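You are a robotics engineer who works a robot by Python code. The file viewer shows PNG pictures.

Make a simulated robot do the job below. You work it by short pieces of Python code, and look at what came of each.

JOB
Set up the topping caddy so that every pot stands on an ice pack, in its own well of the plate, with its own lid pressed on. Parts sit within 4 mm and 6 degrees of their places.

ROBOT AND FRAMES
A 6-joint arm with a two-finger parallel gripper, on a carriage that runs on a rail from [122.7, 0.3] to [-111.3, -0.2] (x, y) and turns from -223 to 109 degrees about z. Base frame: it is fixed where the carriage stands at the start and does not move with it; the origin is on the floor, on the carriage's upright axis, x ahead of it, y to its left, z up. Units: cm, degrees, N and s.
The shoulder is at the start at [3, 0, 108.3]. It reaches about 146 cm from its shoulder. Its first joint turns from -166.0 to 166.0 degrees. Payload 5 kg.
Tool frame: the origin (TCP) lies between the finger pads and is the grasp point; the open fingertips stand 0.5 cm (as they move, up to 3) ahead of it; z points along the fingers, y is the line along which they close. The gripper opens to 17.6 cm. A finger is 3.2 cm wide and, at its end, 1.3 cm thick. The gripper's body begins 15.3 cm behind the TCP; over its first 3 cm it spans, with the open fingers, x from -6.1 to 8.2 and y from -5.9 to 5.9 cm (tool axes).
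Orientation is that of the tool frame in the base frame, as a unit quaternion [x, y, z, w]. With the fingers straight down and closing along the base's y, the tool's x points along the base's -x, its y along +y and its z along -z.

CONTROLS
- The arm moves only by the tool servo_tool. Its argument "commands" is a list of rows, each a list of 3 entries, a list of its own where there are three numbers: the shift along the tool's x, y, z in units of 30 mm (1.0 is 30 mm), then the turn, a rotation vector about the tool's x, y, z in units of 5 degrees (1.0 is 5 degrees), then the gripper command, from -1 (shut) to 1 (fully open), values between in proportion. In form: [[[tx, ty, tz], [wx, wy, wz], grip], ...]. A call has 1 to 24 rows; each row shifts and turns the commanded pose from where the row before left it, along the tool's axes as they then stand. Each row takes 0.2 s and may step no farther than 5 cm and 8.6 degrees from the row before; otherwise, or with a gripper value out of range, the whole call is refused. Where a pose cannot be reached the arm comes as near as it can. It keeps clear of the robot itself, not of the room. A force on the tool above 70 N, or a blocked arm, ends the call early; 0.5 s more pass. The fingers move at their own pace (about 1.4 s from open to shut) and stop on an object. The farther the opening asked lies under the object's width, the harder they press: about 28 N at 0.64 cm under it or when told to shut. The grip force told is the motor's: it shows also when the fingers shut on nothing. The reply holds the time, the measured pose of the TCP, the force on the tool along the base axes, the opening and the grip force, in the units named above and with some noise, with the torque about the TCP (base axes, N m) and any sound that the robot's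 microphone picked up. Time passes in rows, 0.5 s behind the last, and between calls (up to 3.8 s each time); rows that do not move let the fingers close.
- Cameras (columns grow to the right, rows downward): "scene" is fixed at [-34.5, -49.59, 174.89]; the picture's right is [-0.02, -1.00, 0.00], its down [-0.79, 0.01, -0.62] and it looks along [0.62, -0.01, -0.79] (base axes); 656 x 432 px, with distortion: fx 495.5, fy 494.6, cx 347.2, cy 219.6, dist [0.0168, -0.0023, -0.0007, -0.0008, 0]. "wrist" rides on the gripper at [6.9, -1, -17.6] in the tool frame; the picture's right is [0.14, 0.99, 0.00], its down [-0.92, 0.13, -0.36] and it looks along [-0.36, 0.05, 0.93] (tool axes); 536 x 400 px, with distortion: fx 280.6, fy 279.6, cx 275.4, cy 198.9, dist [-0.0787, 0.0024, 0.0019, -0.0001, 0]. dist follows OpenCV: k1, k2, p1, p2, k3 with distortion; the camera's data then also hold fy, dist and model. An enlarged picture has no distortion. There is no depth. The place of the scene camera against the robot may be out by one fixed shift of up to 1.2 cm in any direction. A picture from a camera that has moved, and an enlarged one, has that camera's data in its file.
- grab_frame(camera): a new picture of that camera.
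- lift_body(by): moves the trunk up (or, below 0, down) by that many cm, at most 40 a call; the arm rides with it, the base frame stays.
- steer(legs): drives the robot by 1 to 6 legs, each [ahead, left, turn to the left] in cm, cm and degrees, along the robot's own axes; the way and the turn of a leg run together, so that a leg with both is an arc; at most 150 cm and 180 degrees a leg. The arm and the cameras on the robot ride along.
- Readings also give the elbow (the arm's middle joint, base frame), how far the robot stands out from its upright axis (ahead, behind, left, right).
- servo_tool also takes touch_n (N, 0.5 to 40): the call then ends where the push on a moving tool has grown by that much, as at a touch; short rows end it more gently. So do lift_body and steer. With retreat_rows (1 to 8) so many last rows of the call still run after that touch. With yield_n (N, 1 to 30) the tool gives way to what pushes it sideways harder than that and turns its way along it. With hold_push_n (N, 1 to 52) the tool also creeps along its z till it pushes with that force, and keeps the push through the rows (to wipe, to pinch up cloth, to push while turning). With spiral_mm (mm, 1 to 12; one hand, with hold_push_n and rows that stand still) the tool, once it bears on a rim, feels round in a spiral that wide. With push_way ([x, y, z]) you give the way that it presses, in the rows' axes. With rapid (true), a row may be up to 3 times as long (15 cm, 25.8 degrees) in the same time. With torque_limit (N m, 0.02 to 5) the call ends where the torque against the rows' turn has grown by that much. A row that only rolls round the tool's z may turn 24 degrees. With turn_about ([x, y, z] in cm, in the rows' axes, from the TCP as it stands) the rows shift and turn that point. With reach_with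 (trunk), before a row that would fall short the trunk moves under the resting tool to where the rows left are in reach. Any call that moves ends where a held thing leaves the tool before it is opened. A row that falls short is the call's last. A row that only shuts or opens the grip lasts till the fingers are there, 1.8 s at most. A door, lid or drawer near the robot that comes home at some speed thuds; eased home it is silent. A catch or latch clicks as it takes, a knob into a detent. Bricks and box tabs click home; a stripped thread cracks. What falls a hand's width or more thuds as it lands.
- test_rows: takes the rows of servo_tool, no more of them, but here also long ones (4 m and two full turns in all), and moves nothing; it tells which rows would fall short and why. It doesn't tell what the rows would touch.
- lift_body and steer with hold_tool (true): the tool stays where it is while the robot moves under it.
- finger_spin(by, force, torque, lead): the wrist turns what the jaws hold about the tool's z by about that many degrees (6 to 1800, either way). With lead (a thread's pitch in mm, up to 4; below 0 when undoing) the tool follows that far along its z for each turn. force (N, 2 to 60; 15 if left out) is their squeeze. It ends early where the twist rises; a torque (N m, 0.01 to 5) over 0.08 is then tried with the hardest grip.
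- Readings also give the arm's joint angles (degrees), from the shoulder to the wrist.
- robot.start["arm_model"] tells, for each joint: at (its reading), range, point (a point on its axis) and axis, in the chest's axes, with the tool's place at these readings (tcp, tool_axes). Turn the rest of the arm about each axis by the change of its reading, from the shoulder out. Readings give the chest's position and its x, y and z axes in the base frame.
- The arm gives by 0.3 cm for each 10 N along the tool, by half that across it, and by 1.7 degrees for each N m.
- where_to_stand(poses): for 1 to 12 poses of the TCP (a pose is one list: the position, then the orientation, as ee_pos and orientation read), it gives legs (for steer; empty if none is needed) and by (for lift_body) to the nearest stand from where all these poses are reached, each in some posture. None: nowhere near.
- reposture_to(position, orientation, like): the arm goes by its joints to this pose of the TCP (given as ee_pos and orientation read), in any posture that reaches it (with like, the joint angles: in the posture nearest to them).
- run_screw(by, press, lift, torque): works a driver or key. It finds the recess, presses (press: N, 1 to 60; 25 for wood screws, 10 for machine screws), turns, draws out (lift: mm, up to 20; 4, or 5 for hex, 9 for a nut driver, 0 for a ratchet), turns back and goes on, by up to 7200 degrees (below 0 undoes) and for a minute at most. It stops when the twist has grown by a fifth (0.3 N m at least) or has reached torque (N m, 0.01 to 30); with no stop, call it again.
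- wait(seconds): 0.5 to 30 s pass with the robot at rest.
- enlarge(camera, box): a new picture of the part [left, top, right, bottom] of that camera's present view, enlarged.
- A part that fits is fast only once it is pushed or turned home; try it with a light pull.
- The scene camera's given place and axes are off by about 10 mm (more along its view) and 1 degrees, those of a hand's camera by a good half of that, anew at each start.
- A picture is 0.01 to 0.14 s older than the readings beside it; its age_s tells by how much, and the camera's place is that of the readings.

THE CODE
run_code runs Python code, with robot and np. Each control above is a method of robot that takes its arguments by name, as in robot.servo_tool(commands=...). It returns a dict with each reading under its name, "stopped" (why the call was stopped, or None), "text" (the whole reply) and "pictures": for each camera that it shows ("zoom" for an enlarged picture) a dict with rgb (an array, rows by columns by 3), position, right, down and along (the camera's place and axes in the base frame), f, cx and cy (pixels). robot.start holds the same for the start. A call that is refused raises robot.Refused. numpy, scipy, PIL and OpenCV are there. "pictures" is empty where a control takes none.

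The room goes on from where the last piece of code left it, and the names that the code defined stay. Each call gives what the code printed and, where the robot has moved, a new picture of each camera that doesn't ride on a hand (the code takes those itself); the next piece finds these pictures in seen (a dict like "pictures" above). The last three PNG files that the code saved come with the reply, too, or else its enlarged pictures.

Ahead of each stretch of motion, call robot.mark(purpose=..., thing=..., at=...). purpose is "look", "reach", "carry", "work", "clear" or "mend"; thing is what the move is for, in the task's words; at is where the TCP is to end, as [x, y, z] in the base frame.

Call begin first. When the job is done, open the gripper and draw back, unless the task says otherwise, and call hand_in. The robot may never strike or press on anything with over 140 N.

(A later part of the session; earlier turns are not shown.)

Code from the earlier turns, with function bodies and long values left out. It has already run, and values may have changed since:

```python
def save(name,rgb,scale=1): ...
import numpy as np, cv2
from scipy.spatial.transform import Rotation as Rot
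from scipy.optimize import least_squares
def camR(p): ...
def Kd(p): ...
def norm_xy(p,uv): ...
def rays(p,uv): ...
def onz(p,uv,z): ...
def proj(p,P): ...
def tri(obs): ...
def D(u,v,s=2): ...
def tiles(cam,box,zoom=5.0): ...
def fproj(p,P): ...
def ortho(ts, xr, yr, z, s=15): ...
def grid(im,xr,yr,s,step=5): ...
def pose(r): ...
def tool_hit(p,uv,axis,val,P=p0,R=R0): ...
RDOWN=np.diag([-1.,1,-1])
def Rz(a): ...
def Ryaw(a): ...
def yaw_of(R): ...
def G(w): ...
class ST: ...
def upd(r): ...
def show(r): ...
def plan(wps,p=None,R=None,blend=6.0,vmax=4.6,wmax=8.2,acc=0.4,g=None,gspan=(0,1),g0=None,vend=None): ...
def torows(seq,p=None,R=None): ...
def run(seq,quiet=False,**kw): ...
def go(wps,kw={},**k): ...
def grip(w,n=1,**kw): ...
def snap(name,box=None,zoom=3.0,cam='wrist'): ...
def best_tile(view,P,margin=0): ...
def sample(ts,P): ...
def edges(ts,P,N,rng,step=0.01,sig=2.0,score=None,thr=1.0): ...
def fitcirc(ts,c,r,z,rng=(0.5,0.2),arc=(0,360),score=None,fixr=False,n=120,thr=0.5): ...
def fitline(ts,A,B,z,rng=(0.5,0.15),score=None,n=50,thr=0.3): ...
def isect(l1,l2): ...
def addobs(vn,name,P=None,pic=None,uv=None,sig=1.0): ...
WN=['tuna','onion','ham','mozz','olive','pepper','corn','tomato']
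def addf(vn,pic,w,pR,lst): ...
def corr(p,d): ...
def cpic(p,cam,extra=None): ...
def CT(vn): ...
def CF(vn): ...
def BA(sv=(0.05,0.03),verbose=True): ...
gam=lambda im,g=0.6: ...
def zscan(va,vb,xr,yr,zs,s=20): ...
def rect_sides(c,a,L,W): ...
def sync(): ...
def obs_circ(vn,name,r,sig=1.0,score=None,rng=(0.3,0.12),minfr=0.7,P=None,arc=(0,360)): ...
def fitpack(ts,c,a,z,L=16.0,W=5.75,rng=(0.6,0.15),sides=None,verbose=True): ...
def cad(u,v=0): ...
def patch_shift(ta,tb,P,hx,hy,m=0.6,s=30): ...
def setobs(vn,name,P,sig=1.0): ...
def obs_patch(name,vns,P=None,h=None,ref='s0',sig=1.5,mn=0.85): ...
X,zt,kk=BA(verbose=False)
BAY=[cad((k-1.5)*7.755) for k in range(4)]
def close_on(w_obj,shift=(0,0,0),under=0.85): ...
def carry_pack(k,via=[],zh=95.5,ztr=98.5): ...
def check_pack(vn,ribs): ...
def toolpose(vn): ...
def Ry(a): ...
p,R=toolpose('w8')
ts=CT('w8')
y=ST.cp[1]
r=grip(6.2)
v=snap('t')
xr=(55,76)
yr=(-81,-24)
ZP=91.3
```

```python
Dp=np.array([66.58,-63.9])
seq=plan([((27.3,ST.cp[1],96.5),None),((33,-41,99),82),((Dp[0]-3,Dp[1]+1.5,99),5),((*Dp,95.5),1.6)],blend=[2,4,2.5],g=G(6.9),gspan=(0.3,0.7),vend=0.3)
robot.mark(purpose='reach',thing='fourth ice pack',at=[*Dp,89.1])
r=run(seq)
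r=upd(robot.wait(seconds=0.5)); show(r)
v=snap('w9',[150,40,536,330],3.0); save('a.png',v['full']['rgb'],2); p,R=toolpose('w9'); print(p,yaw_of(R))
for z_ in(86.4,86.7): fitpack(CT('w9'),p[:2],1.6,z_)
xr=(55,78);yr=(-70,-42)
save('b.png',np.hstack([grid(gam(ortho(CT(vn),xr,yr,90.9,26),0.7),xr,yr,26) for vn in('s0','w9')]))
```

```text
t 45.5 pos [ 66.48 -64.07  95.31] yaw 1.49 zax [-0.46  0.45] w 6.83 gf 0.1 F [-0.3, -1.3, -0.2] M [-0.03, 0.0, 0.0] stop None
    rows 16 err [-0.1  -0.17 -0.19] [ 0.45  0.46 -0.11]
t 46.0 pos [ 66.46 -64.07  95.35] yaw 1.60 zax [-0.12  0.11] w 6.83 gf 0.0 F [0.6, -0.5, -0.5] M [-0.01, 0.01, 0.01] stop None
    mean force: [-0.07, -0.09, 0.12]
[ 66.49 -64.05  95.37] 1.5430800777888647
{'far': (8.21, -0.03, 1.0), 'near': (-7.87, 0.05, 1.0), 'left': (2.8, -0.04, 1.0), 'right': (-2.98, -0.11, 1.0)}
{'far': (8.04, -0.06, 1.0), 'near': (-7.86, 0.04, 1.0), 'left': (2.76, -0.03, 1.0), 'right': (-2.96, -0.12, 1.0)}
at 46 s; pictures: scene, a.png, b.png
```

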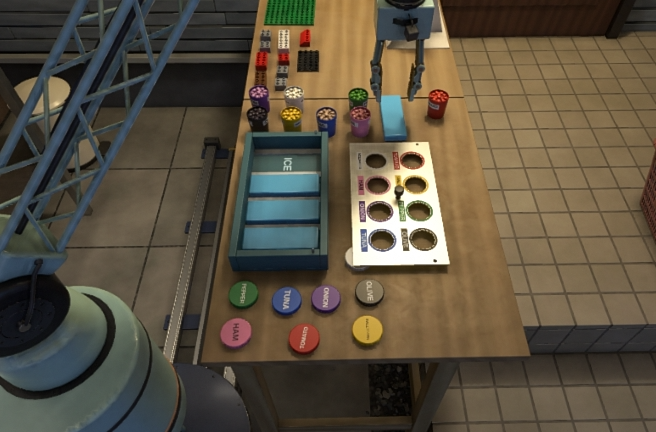

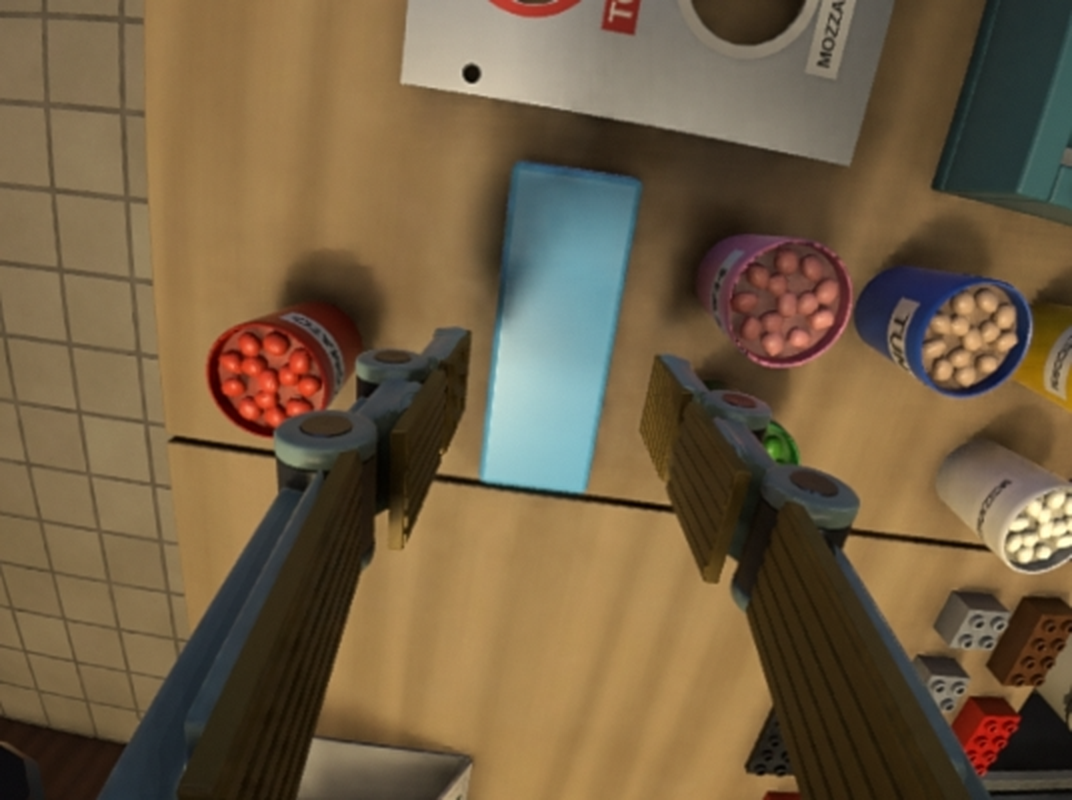

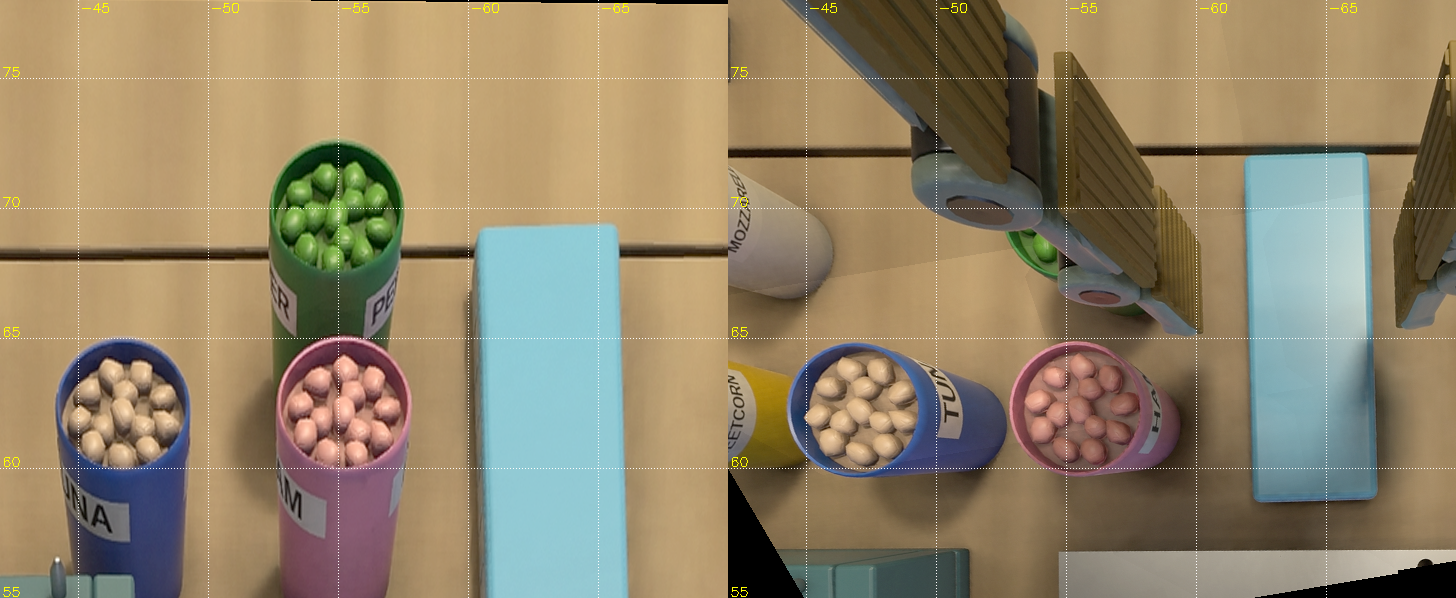

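```python
r=go([((66.66,-64.04,93.5),1.55),((66.66,-64.04,89.27),1.55)],vmax=2.5,vend=0.25,blend=1)
r=close_on(5.75); v=snap('t'); gp=toolpose('t')[0]; print(gp)
t=BAY[3]+np.array([-0.62,0])
robot.mark(purpose='carry',thing='fourth ice pack',at=[*t,90.7])
RT=Ry(-7.5)@Ryaw(90.4)
r=go([((*ST.cp[:2],98.5),1.55),((63,-59,101),12),((t[0]+1,t[1]-1.5,100.5),Ry(-7)@Ryaw(88)),((*t,96.3),RT)],blend=[2,4,2.5],vend=0.3)
r=upd(robot.wait(seconds=0.5)); show(r)
v=snap('w10',[0,0,536,400],2.5); save('a.png',v['full']['rgb'],2); p,R=toolpose('w10'); print(p,yaw_of(R),np.degrees(R[:2,2]))
def toolview(vn):
    """tiles in a frame where the tool stands upright at the origin with yaw 0"""
    p,R=toolpose(vn); M=RDOWN@R.T; out=[]
    for t in CT(vn) or [CF(vn)]:
        q=dict(t); q['position']=M@(t['position']-p)
        for k in('right','down','along'): q[k]=M@t[k]
        out.append(q)
    return out
for dz in(2.5,2.8): fitpack(toolview('w10'),np.zeros(2),0,-dz)
ts=CT('w10')
print('far rim inner',fitline(ts,(54.53,-39),(54.53,-43),90.67,rng=(0.4,0.1)),'outer',fitline(ts,(56.05,-39),(56.05,-43),90.67,rng=(0.4,0.1)))
print('w3',fitline(CT('w3'),(54.53,-39),(54.53,-43),90.67,rng=(0.4,0.1)),'outer',fitline(CT('w3'),(56.05,-39),(56.05,-43),90.67,rng=(0.4,0.1)))
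for vn in('w3','w10'): print(vn,fitline(CT(vn),(42,-47.1),(55,-47.1),90.67,rng=(0.4,0.12)))
```

```text
t 47.4 pos [ 66.58 -64.08  89.02] yaw 1.60 zax [-0.23  0.11] w 6.83 gf 0.1 F [-0.3, 0.1, 0.1] M [0.0, -0.05, 0.01] stop None
    rows 5 err [-0.08 -0.04 -0.25] [0.11 0.23 0.05]
t 47.9 pos [ 66.56 -64.1   89.01] yaw 1.60 zax [-0.12  0.23] w 5.78 gf 24.2 F [-0.4, 0.4, 0.8] M [0.01, -0.03, -0.07] stop None
    mean force: [0.0, -0.5, -0.16]
    rows 1 err [-0.1  -0.06 -0.26] [0.23 0.12 0.05]
[ 66.73 -64.22  89.04]
t 51.6 pos [ 49.46 -37.23  96.1 ] yaw 90.41 zax [ 7.36 -0.05] w 5.78 gf 24.3 F [-1.6, 0.1, -1.8] M [-0.02, -0.03, 0.01] stop None
    rows 16 err [ 0.25  0.01 -0.2 ] [-0.06  0.12  0.  ]
t 52.1 pos [ 49.48 -37.28  96.1 ] yaw 90.41 zax [7.36 0.11] w 5.78 gf 24.6 F [-0.1, 0.6, -1.8] M [-0.01, -0.03, -0.03] stop None
    mean force: [-0.42, 0.11, -1.93]
[ 49.31 -37.24  96.08] 90.47976319499021 [7.4  0.05]
{'far': (8.08, 0.17, 1.0), 'near': (-7.94, 0.05, 1.0), 'left': (2.87, 0.07, 1.0), 'right': (-2.89, -0.02, 0.88)}
{'far': (8.31, 0.15, 1.0), 'near': (-7.95, 0.04, 1.0), 'left': (2.93, 0.07, 0.98), 'right': (-2.91, -0.01, 0.94)}
far rim inner (array([ 54.77, -39.  ]), array([ 54.81, -43.  ]), 0.0014691393599153724, 1.0) outer (array([ 56.15, -39.  ]), array([ 56.18, -43.  ]), 0.0028807597301996764, 0.98)
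w3 (array([ 54.6, -39. ]), array([ 54.62, -43.  ]), 0.0023914257782201957, 1.0) outer (array([ 56.07, -39.  ]), array([ 56.07, -43.  ]), 0.001933389238920754, 1.0)
w3 (array([ 42.  , -47.02]), array([ 55.  , -47.14]), 0.024256705622524577, 0.72)
w10 (array([ 42.  , -47.19]), array([ 55. , -47.1]), 0.0009805434007514181, 1.0)
at 52 s; pictures: scene, a.png
```

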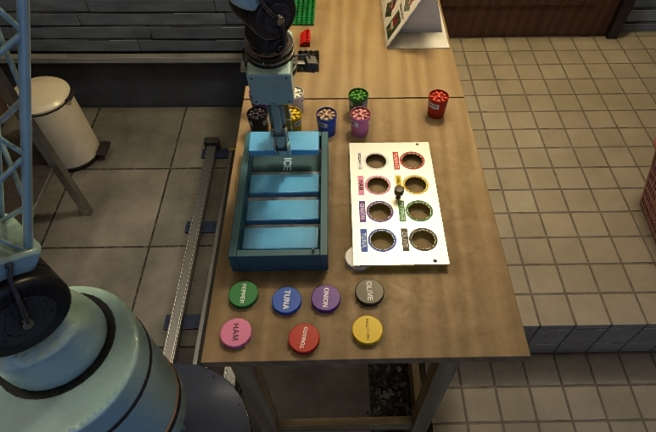

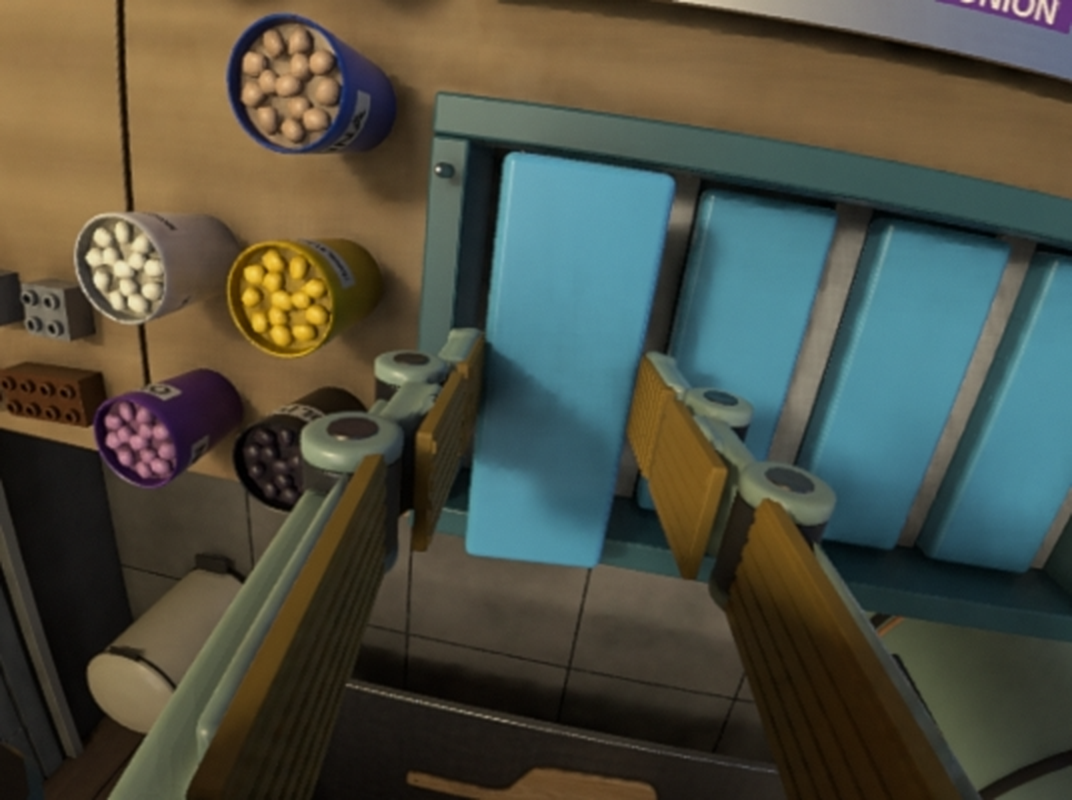

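```python
t=ST.cp[:2]+np.array([0.06,0.0])
r=go([((*t,95),Ry(-7.5)@Ryaw(90.3)),((*t,90.2),None)],kw=dict(touch_n=4),vmax=1.5,vend=0.2,blend=0.5)
v=snap('t'); print(toolpose('t')[0]); save('a.png',v['full']['rgb'],2)
ts=[CF('t')]; print('far rim',fitline(ts,(56.05,-39),(56.05,-43),90.67,rng=(0.4,0.1)))
```

```text
t 55.3 pos [ 49.39 -37.4   90.31] yaw 90.41 zax [7.36 0.11] w 5.78 gf 24.9 F [-0.2, 0.4, -1.0] M [-0.03, -0.01, -0.03] stop stopped in row 7: the force on the tool changed by as much as was asked; the commanded pose now lies on the row's line, as far along as the tool got
    rows 7 err [ 0.12 -0.16  0.  ] [0.09 0.12 0.11]
[ 49.27 -37.34  90.29]
far rim (array([ 56.08, -39.  ]), array([ 56.12, -43.  ]), 0.00952767447929835, 0.92)
at 55 s; pictures: scene, a.png
```

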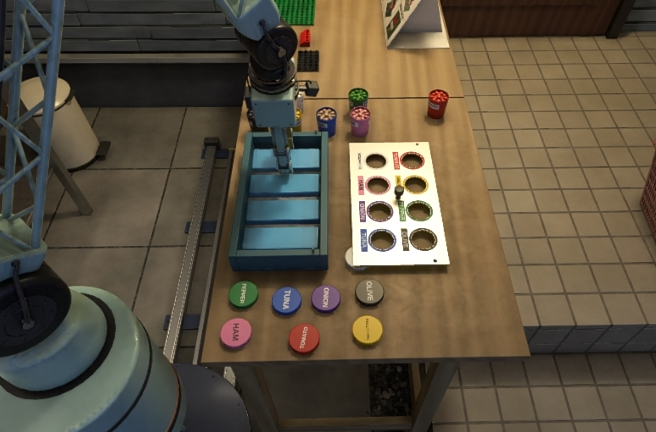

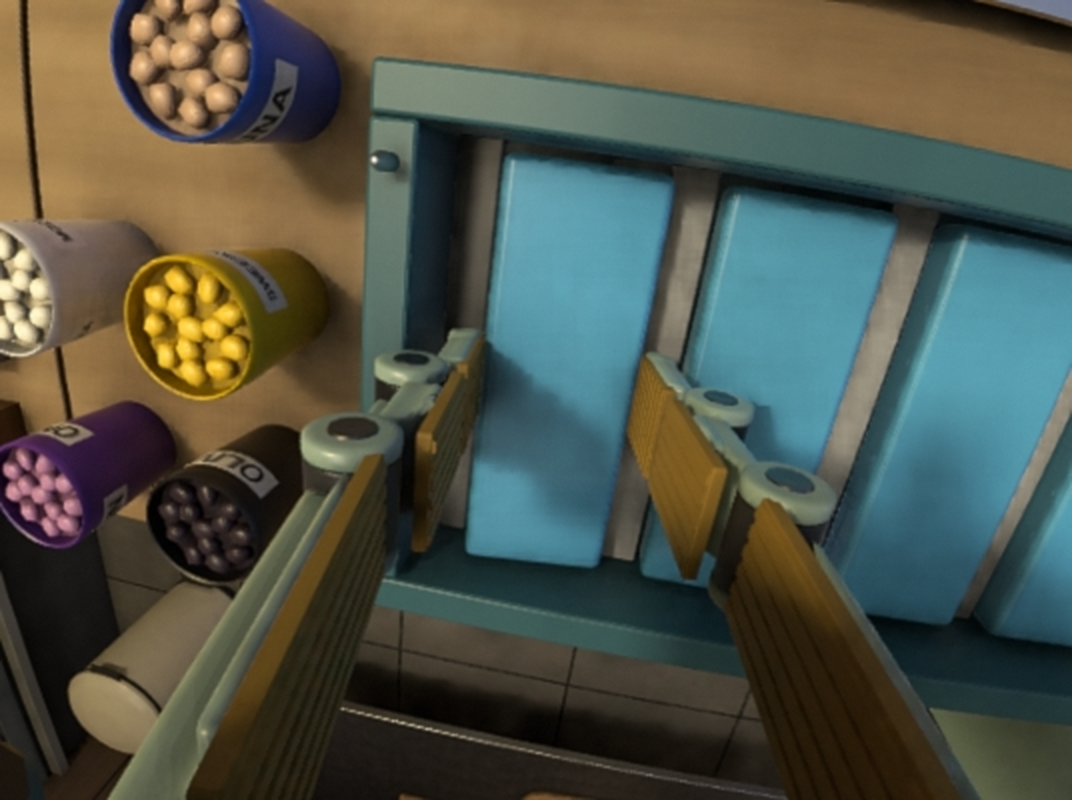

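```python
robot.mark(purpose='clear',thing='fourth ice pack',at=[49.1,-37.3,96.5])
r=grip(6.15)
v=snap('t'); save('c.png',v['full']['rgb'],2)
ims=[]
for zz in(89.9,):
    for vn in('s0','w0','w1'): ims.append(grid(gam(ortho(CT(vn),(33,42),(-67,-59),zz,60),0.5),(33,42),(-67,-59),60,1))
save('a.png',np.hstack(ims))
ims=[]
for xc in(21.1,55.35):
    row=[]
    for vn in('s0','w3','w7' if xc<30 else 'w10','w8' if xc<30 else 'w5'): row.append(grid(gam(ortho(CT(vn),(xc-2.2,xc+2.2),(-46.5,-42),90.67,80),0.6),(xc-2.2,xc+2.2),(-46.5,-42),80,1))
    ims.append(np.hstack(row))
save('b.png',np.vstack(ims))
for n in X:
    if n.startswith(('ring','hole')): print(n,X[n])
```

```text
t 56.1 pos [ 49.36 -37.26  90.41] yaw 90.41 zax [7.52 0.11] w 6.13 gf 0.0 F [-0.6, -0.7, 0.0] M [0.01, -0.05, -0.01] stop None
    mean force: [-1.15, -0.45, -0.01]
    rows 1 err [ 0.09 -0.02  0.1 ] [ 0.09 -0.04  0.11]
hole_f [ 55.5  -69.23  86.76]
hole_n [ 21.12 -69.41  86.7 ]
ring_corn [ 42.22 -67.51  86.73]
ring_ham [ 42.18 -58.71  86.73]
ring_olive [ 26.61 -67.58  86.73]
ring_onion [ 34.37 -58.75  86.72]
ring_pepper [ 34.41 -67.55  86.73]
ring_tomato [ 50.02 -67.47  86.74]
ring_tuna [ 26.57 -58.79  86.71]
at 56 s; pictures: scene, c.png, a.png, b.png
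```

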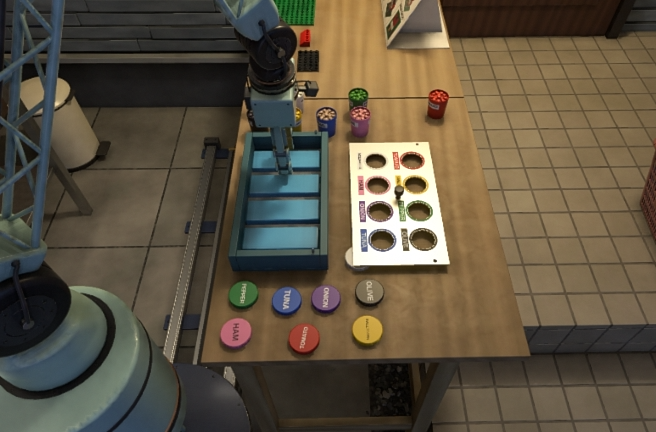

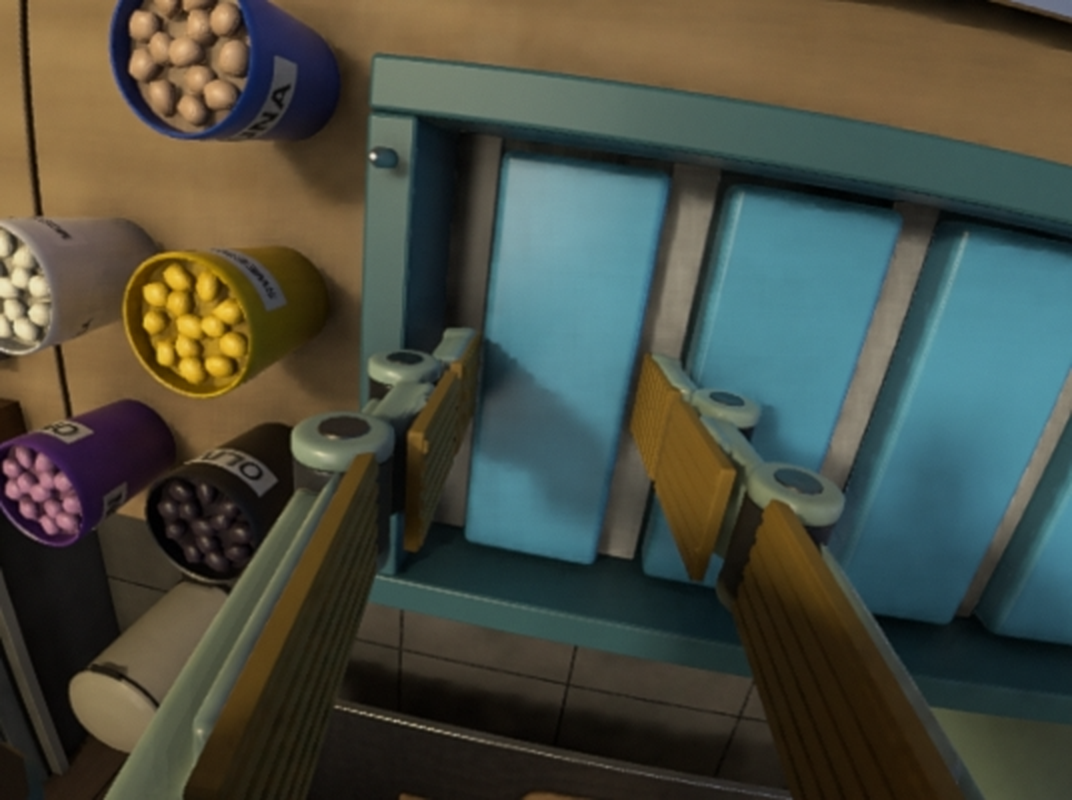

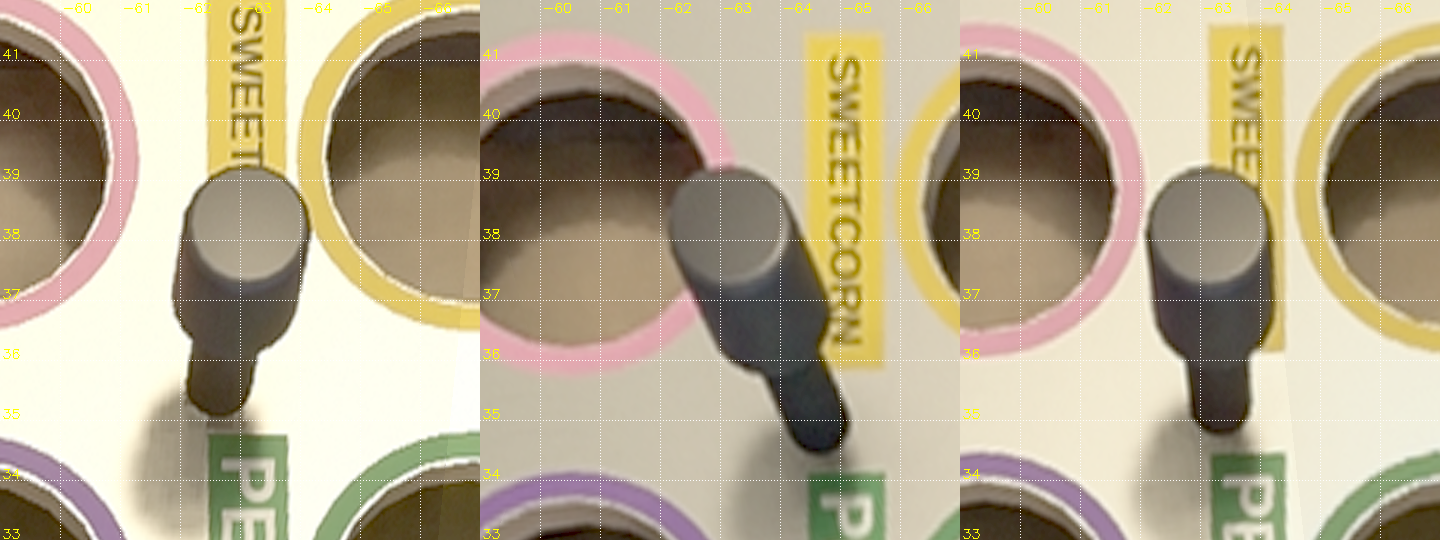

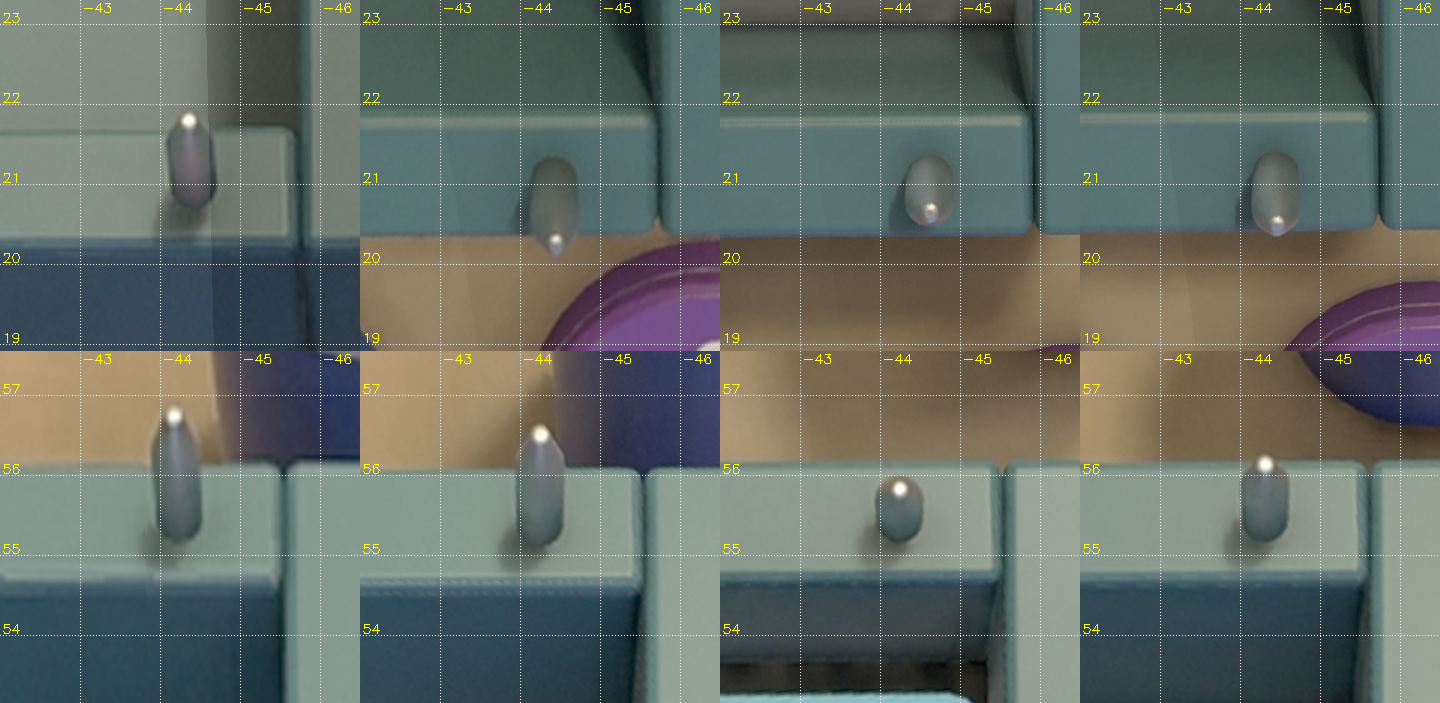

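```python
K=np.array([38.28,-63.15])
seq=plan([((49.15,ST.cp[1],96.5),None),((47,-42,99),78),((K[0]+.5,K[1]+2,98.5),4),((*K,94.2),0)],blend=[2,4,2.5],g=G(4.0),gspan=(0.3,0.8),vend=0.3)
r=run(seq[:4],quiet=True) if False else None
robot.mark(purpose='reach',thing='knob of the plate',at=[*K,90.7])
r=run(seq)
r=upd(robot.wait(seconds=0.5)); show(r)
v=snap('w11',[100,0,536,400],2.5); save('a.png',v['full']['rgb'],2); p,R=toolpose('w11'); print(p,yaw_of(R),np.degrees(R[:2,2]))
print('knob',fitcirc(CT('w11'),K,0.97,89.92,rng=(0.3,0.1)))
for n in('tuna','olive','onion','pepper'): obs_circ('w11','ring_'+n,3.04,score=(0.3,0.6,0.6))
z=robot.enlarge(camera='scene',box=[222,125,342,280])['pictures']['zoom']; save('b.png',gam(z['rgb'],0.8),2)
```

```text
t 59.9 pos [ 38.28 -63.28  94.26] yaw -0.11 zax [ 0.11 -0.11] w 3.96 gf 0.0 F [-0.6, -0.2, 0.0] M [0.02, -0.01, -0.02] stop None
    rows 16 err [ 0.   -0.13  0.06] [-0.11 -0.11 -0.11]
t 60.4 pos [ 38.29 -63.27  94.27] yaw -0.11 zax [ 0.11 -0.23] w 3.96 gf 0.1 F [-0.2, 0.2, -0.7] M [0.02, 0.05, -0.04] stop None
    mean force: [0.22, -0.01, 0.04]
[ 38.29 -63.2   94.22] -0.23320771766569298 [ 0.12 -0.26]
knob (array([ 38.35, -63.19]), np.float64(0.9651466876397733), 0.010868025096196443, 0.7166666666666667)
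w11 ring_tuna [ 0.07 -0.09] 3.023 0.003 1.0
w11 ring_olive [ 0.09 -0.05] 3.021 0.003 0.79
w11 ring_onion [ 0.04 -0.09] 3.02 0.003 1.0
w11 ring_pepper [ 0.03 -0.06] 3.02 0.004 1.0
at 60 s; pictures: scene, a.png, b.png
```

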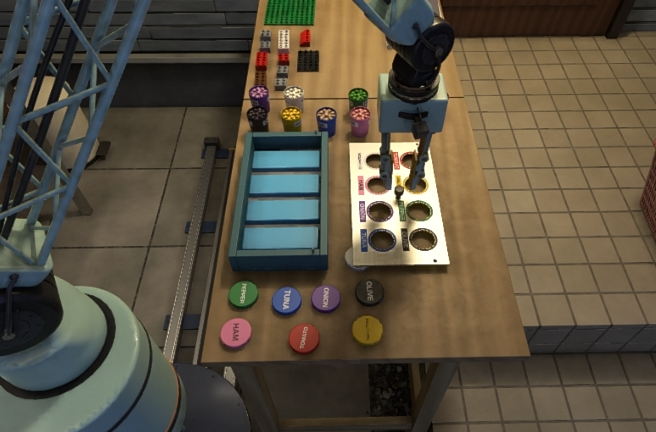

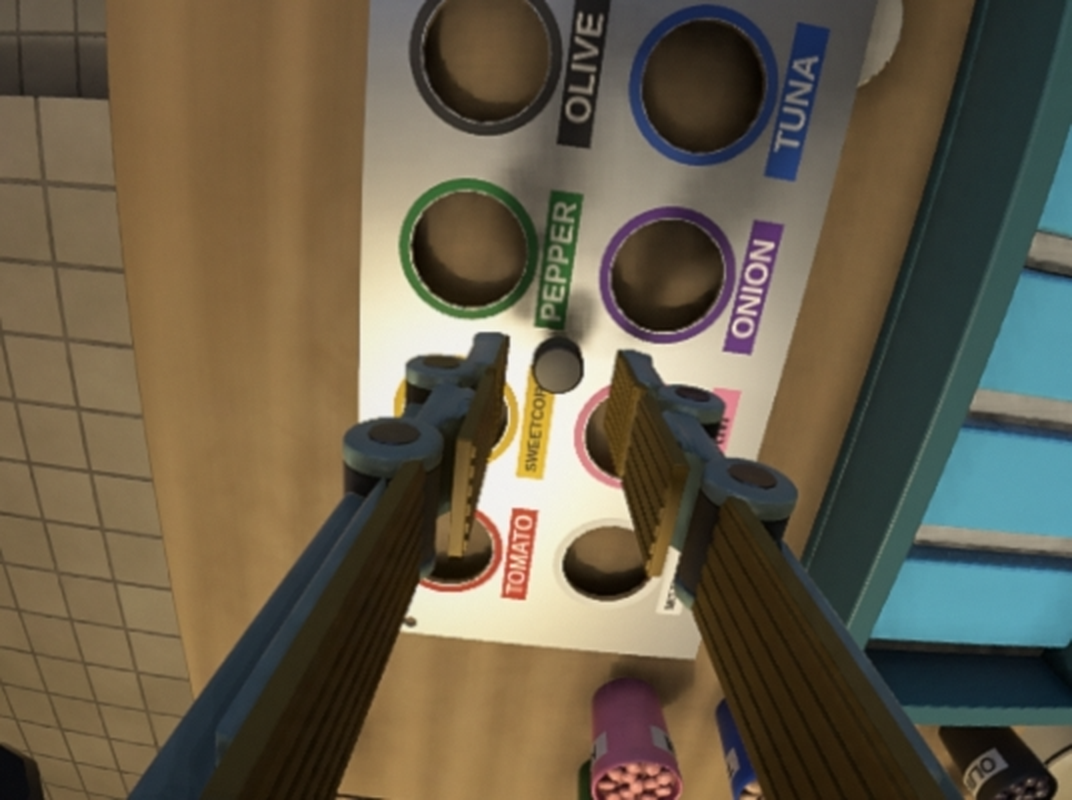

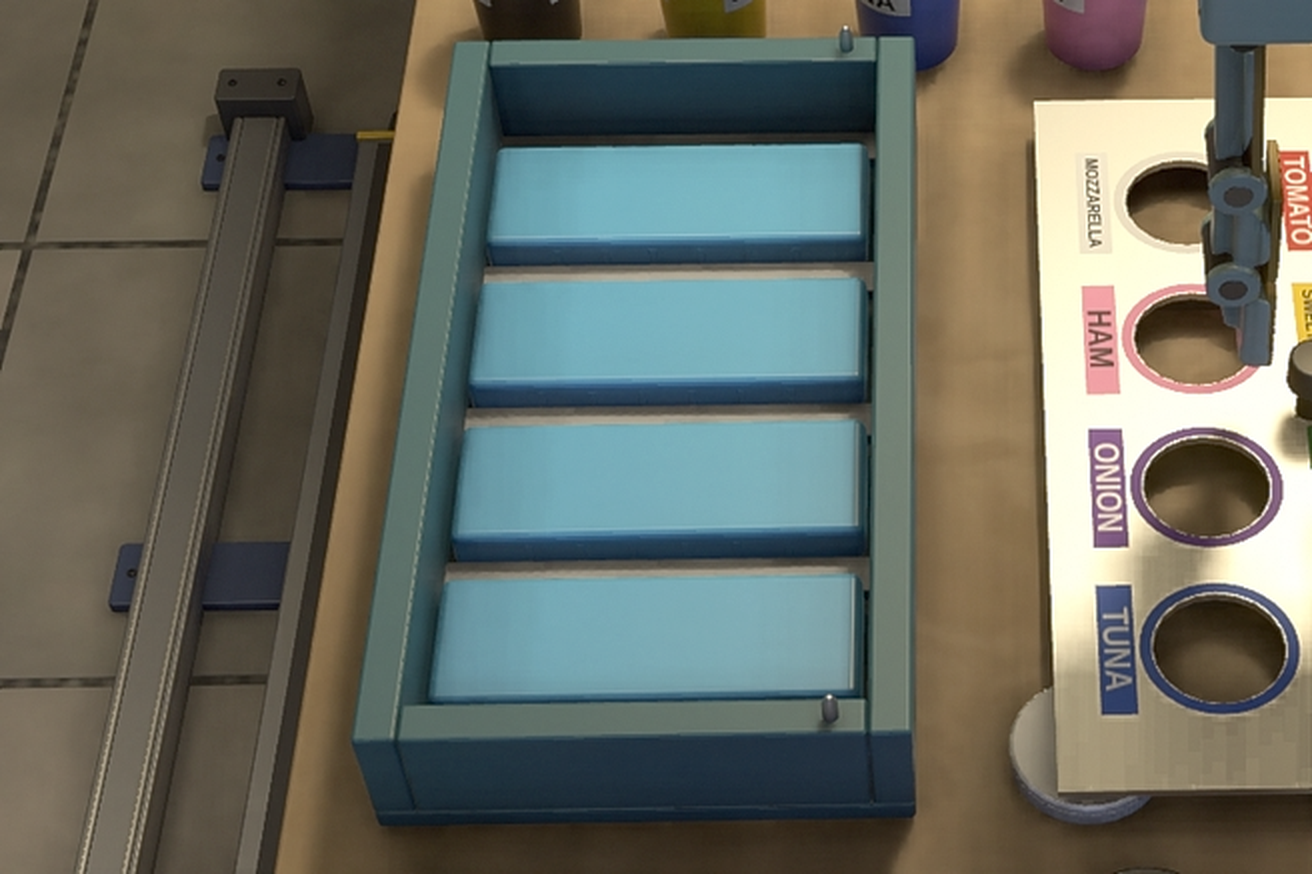

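```python
v=snap('s2',[225,130,335,270],5,cam='scene'); ts=CT('s2')
for k in range(4):
    o=[]
    for dx,sc in((2.82,None),(-2.62,(-.6,-.6,-.6))):
        A,B,e,fr=fitline(ts,(BAY[k][0]+dx,-31),(BAY[k][0]+dx,-43),87.75,rng=(0.4,0.1),score=(1,0,-1) if sc is None and k<3 else None); o.append((round(float((A[0]+B[0])/2-BAY[k][0]),2),round(float(B[0]-A[0]),2),fr))
    print(k,o)
t=ST.cp[:2]+np.array([0.04,0.02])
r=go([((*t,90.7),0.1)],vmax=2,vend=0.3)
r=close_on(2.05,under=1.2); v=snap('t'); gp=toolpose('t')[0]; print(gp)
robot.mark(purpose='carry',thing='plate',at=[38.2,-38.15,95.0])
r=go([((*t,98.8),0.1)],vmax=2.2,acc=0.25,vend=0.35)
r=upd(robot.wait(seconds=0.5)); show(r)
v=snap('t'); save('a.png',v['full']['rgb'],2)
z=robot.enlarge(camera='scene',box=[320,100,480,280])['pictures']['zoom']; save('b.png',gam(z['rgb'],0.8),2)
```

```text
0 [(2.81, 0.09, 1.0), (-2.91, 0.06, 1.0)]
1 [(2.67, 0.16, 1.0), (-2.66, 0.15, 1.0)]
2 [(2.63, 0.05, 1.0), (-2.69, 0.06, 1.0)]
3 [(2.71, 0.08, 1.0), (-2.62, 0.06, 1.0)]
t 61.6 pos [ 38.37 -63.16  90.85] yaw -0.11 zax [ 0.11 -0.23] w 3.96 gf 0.0 F [0.8, -0.1, 0.5] M [0.01, -0.01, -0.02] stop None
    rows 4 err [ 0.05 -0.03  0.15] [-0.23 -0.11 -0.21]
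t 62.4 pos [ 38.39 -63.2   90.83] yaw -0.11 zax [ 0.11 -0.23] w 2.16 gf 27.6 F [0.2, -0.7, 0.2] M [-0.07, -0.01, 0.03] stop None
    mean force: [-0.03, -0.35, 0.24]
    rows 1 err [ 0.07 -0.07  0.13] [-0.23 -0.11 -0.21]
[ 38.25 -63.03  90.78]
t 64.1 pos [ 38.42 -63.16  98.96] yaw -0.11 zax [ 0.11 -0.23] w 2.16 gf 27.6 F [-0.6, 0.4, -4.5] M [-0.03, -0.01, 0.02] stop None
    rows 7 err [ 0.1  -0.03  0.16] [-0.23 -0.11 -0.21]
t 64.6 pos [ 38.28 -63.22  98.87] yaw -0.11 zax [ 0.11 -0.23] w 2.16 gf 27.6 F [0.0, 0.9, -5.8] M [-0.08, -0.01, 0.0] stop None
    mean force: [0.25, -0.04, -5.51]
at 65 s; pictures: scene, a.png, b.png
```

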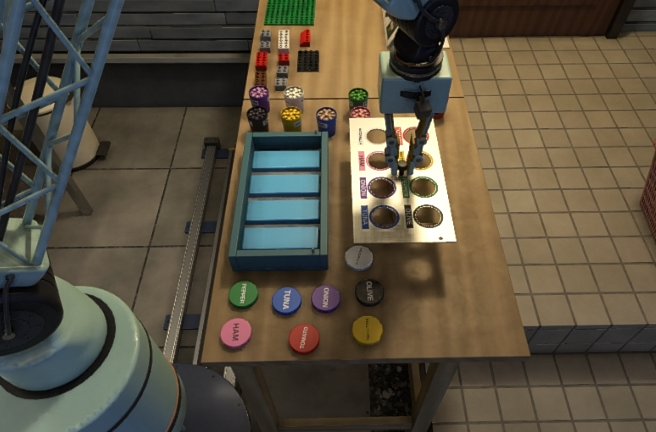

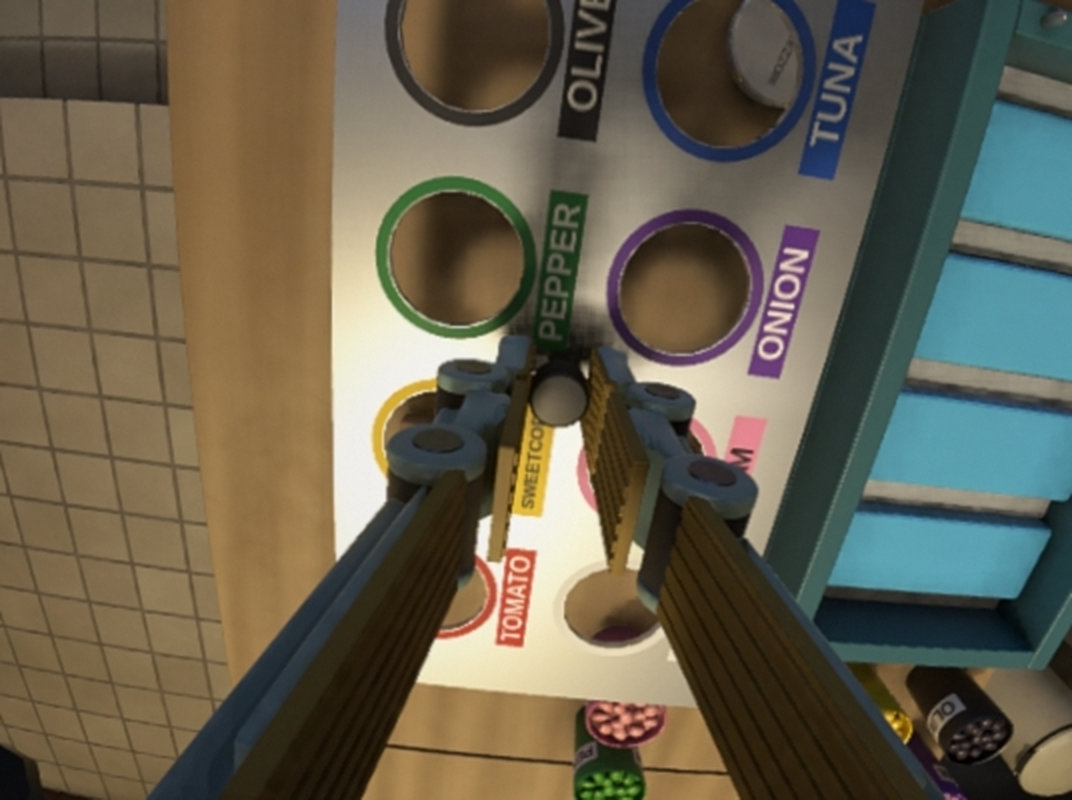

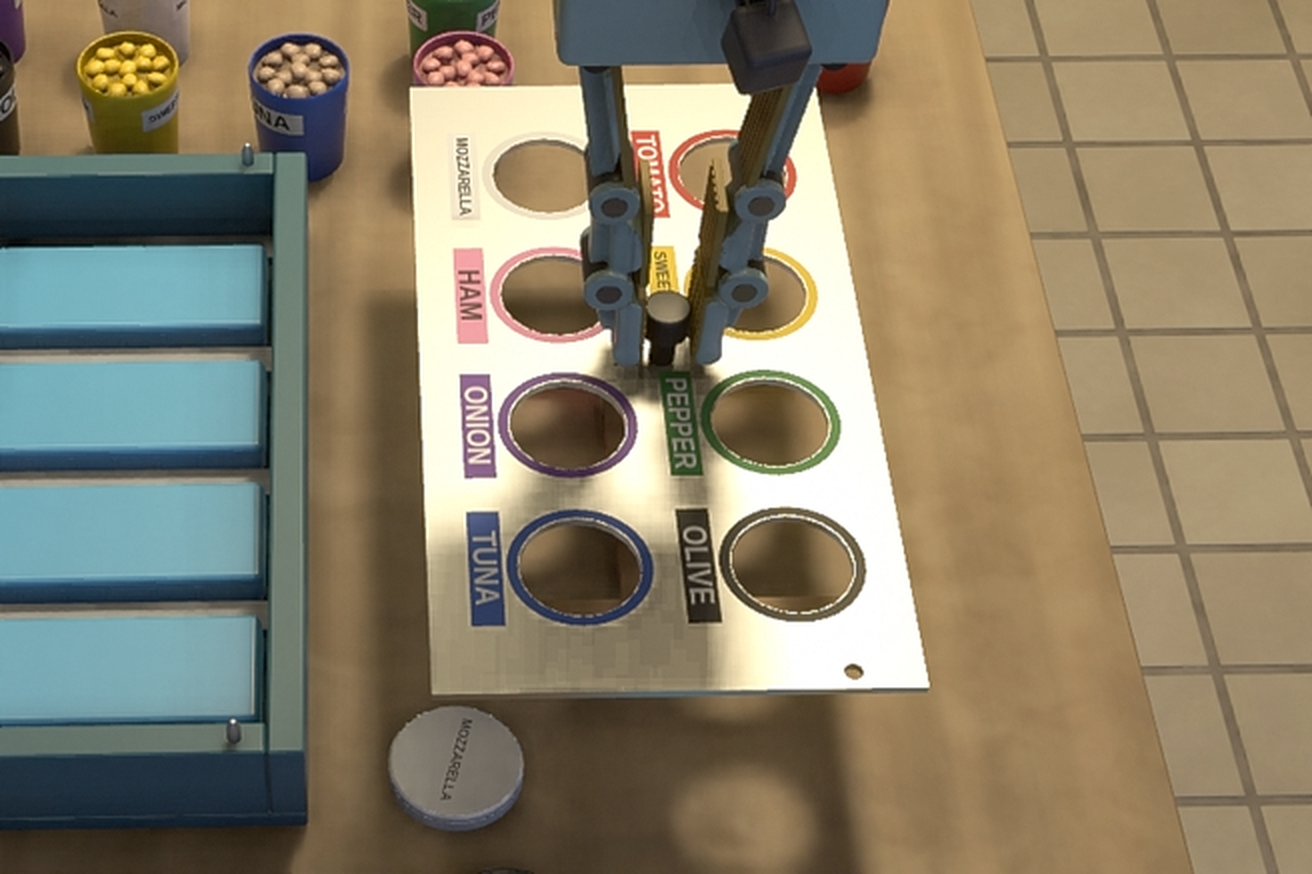

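```python
t=np.array([38.22,-38.15])
r=go([((ST.cp[0],ST.cp[1]+6,98.8),0.1),((t[0],t[1]-1,98.6),0.1),((*t,96.9),0.1)],vmax=3.2,acc=0.25,vend=0.22,blend=[3,1.6])
r=upd(robot.wait(seconds=0.5)); show(r)
# plate model
PC=np.mean([X['ring_'+n] for n in('tuna','olive','onion','pepper','ham','corn')]+[X['ring_tomato'],X['ring_tomato']+X['ring_ham']-X['ring_corn']],0); print(PC)
PM={n:np.array([(i%4-1.5)*7.805,4.40 if i<4 else -4.40,0]) for i,n in enumerate(WN)}
PM['hole_n']=np.array([-17.19,-6.18,0]);PM['hole_f']=np.array([17.19,-6.18,0])
for n in PM:
    k=n if n.startswith('hole') else 'ring_'+n
    if k in X: print(n,Rz(0.29).T@(X[k]-PC)-PM[n])
def plate_obs(vn,c,R,names,rng=(0.35,0.12),minfr=0.45):
    ts=CT(vn); f=CF(vn); out=[]
    for n in names:
        P=c+R@PM[n]; h=n.startswith('hole')
        cc,rr,e,fr=fitcirc(ts,P,0.39 if h else 3.03,P[2],rng=(0.25,0.1) if h else rng,score=(.6,.6,.6) if h else (0.3,0.6,0.6),fixr=False)
        if fr>=minfr and abs(rr-(0.39 if h else 3.03))<0.1: out.append((n,f['position'],np.r_[cc,P[2]],fr,rr))
    return out
def plate_fit(obs,c,R,verbose=True):
    def res(x):
        Q=Rot.from_rotvec(np.radians(x[3:])).as_matrix()@R; r=[]
        for n,o,P,fr,rr in obs:
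            W=c+x[:3]+Q@PM[n]; d=W-o; q=o+d*(P[2]-o[2])/d[2]; r+=list((q-P)[:2]*fr**2)
        return np.r_[r,x[:3]*0.003,x[3:]*0.003]
    s=least_squares(res,np.zeros(6),loss='soft_l1',f_scale=0.02); x=s.x
    Q=Rot.from_rotvec(np.radians(x[3:])).as_matrix()@R; C=c+x[:3]
    if verbose: print('centre',C,'rot',np.degrees(Rot.from_matrix(Q).as_rotvec()),'rms %.3f'%np.sqrt(np.mean(s.fun**2)),'holes',C+Q@PM['hole_n'],C+Q@PM['hole_f'],[(o[0],round(o[3],1),round(float(o[4]),2)) for o in obs])
    return C,Q
v=snap('w12',[150,0,420,330],3); p,R=toolpose('w12'); print(p,yaw_of(R)); save('a.png',v['full']['rgb'],2)
v=snap('s3',[222,118,335,262],5,cam='scene')
c0=PC+p-gp; print(c0)
for vn in('w12','s3'):
    c,Q=c0,Rz(0.29)
    for it in range(2): c,Q=plate_fit(plate_obs(vn,c,Q,list(PM)),c,Q,verbose=it==1)
z=robot.enlarge(camera='scene',box=[215,110,345,280])['pictures']['zoom']; save('b.png',gam(z['rgb'],0.8),2)
```

```text
t 67.5 pos [ 38.29 -38.27  96.93] yaw 0.11 zax [0.11 0.  ] w 2.16 gf 27.4 F [0.4, -0.4, -5.0] M [-0.05, -0.02, -0.01] stop None
    rows 12 err [ 0.07 -0.12  0.03] [ 0.   -0.11  0.01]
t 68.0 pos [ 38.29 -38.28  96.93] yaw 0.11 zax [0.11 0.11] w 2.16 gf 27.5 F [0.4, -0.5, -5.4] M [-0.07, 0.03, -0.04] stop None
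    mean force: [-0.16, -0.07, -5.69]
[ 38.3  -63.13  86.73]
tuna [ 0.   -0.01 -0.02]
onion [-0.   -0.   -0.01]
ham [ 0. -0. -0.]
olive [-0.  0.  0.]
pepper [-0.  0.  0.]
corn [0. 0. 0.]
tomato [-0.    0.    0.01]
hole_n [-0.02 -0.02 -0.03]
hole_f [-0.02 -0.01  0.03]
[ 38.21 -38.22  96.8 ] 0.16951097042420804
[ 38.25 -38.32  92.75]
centre [ 38.21 -38.2   92.67] rot [ 0.4  -0.19  0.71] rms 0.001 holes [ 21.1  -44.59  92.57] [ 55.47 -44.17  92.68] [('tuna', 0.8, 3.04), ('onion', 1.0, 3.04), ('olive', 0.6, 3.04), ('pepper', 1.0, 3.04), ('tomato', 0.5, 3.02)]
centre [ 38.03 -38.14  92.95] rot [ 0.36 -0.02  0.65] rms 0.006 holes [ 20.91 -44.52  92.91] [ 55.29 -44.13  92.92] [('tuna', 1.0, 3.04), ('onion', 1.0, 3.04), ('ham', 0.7, 3.04), ('olive', 1.0, 3.03), ('pepper', 1.0, 3.04), ('corn', 0.7, 3.04), ('tomato', 0.7, 3.04), ('hole_n', 1.0, 0.39), ('hole_f', 1.0, 0.39)]
at 68 s; pictures: scene, a.png, b.png
```

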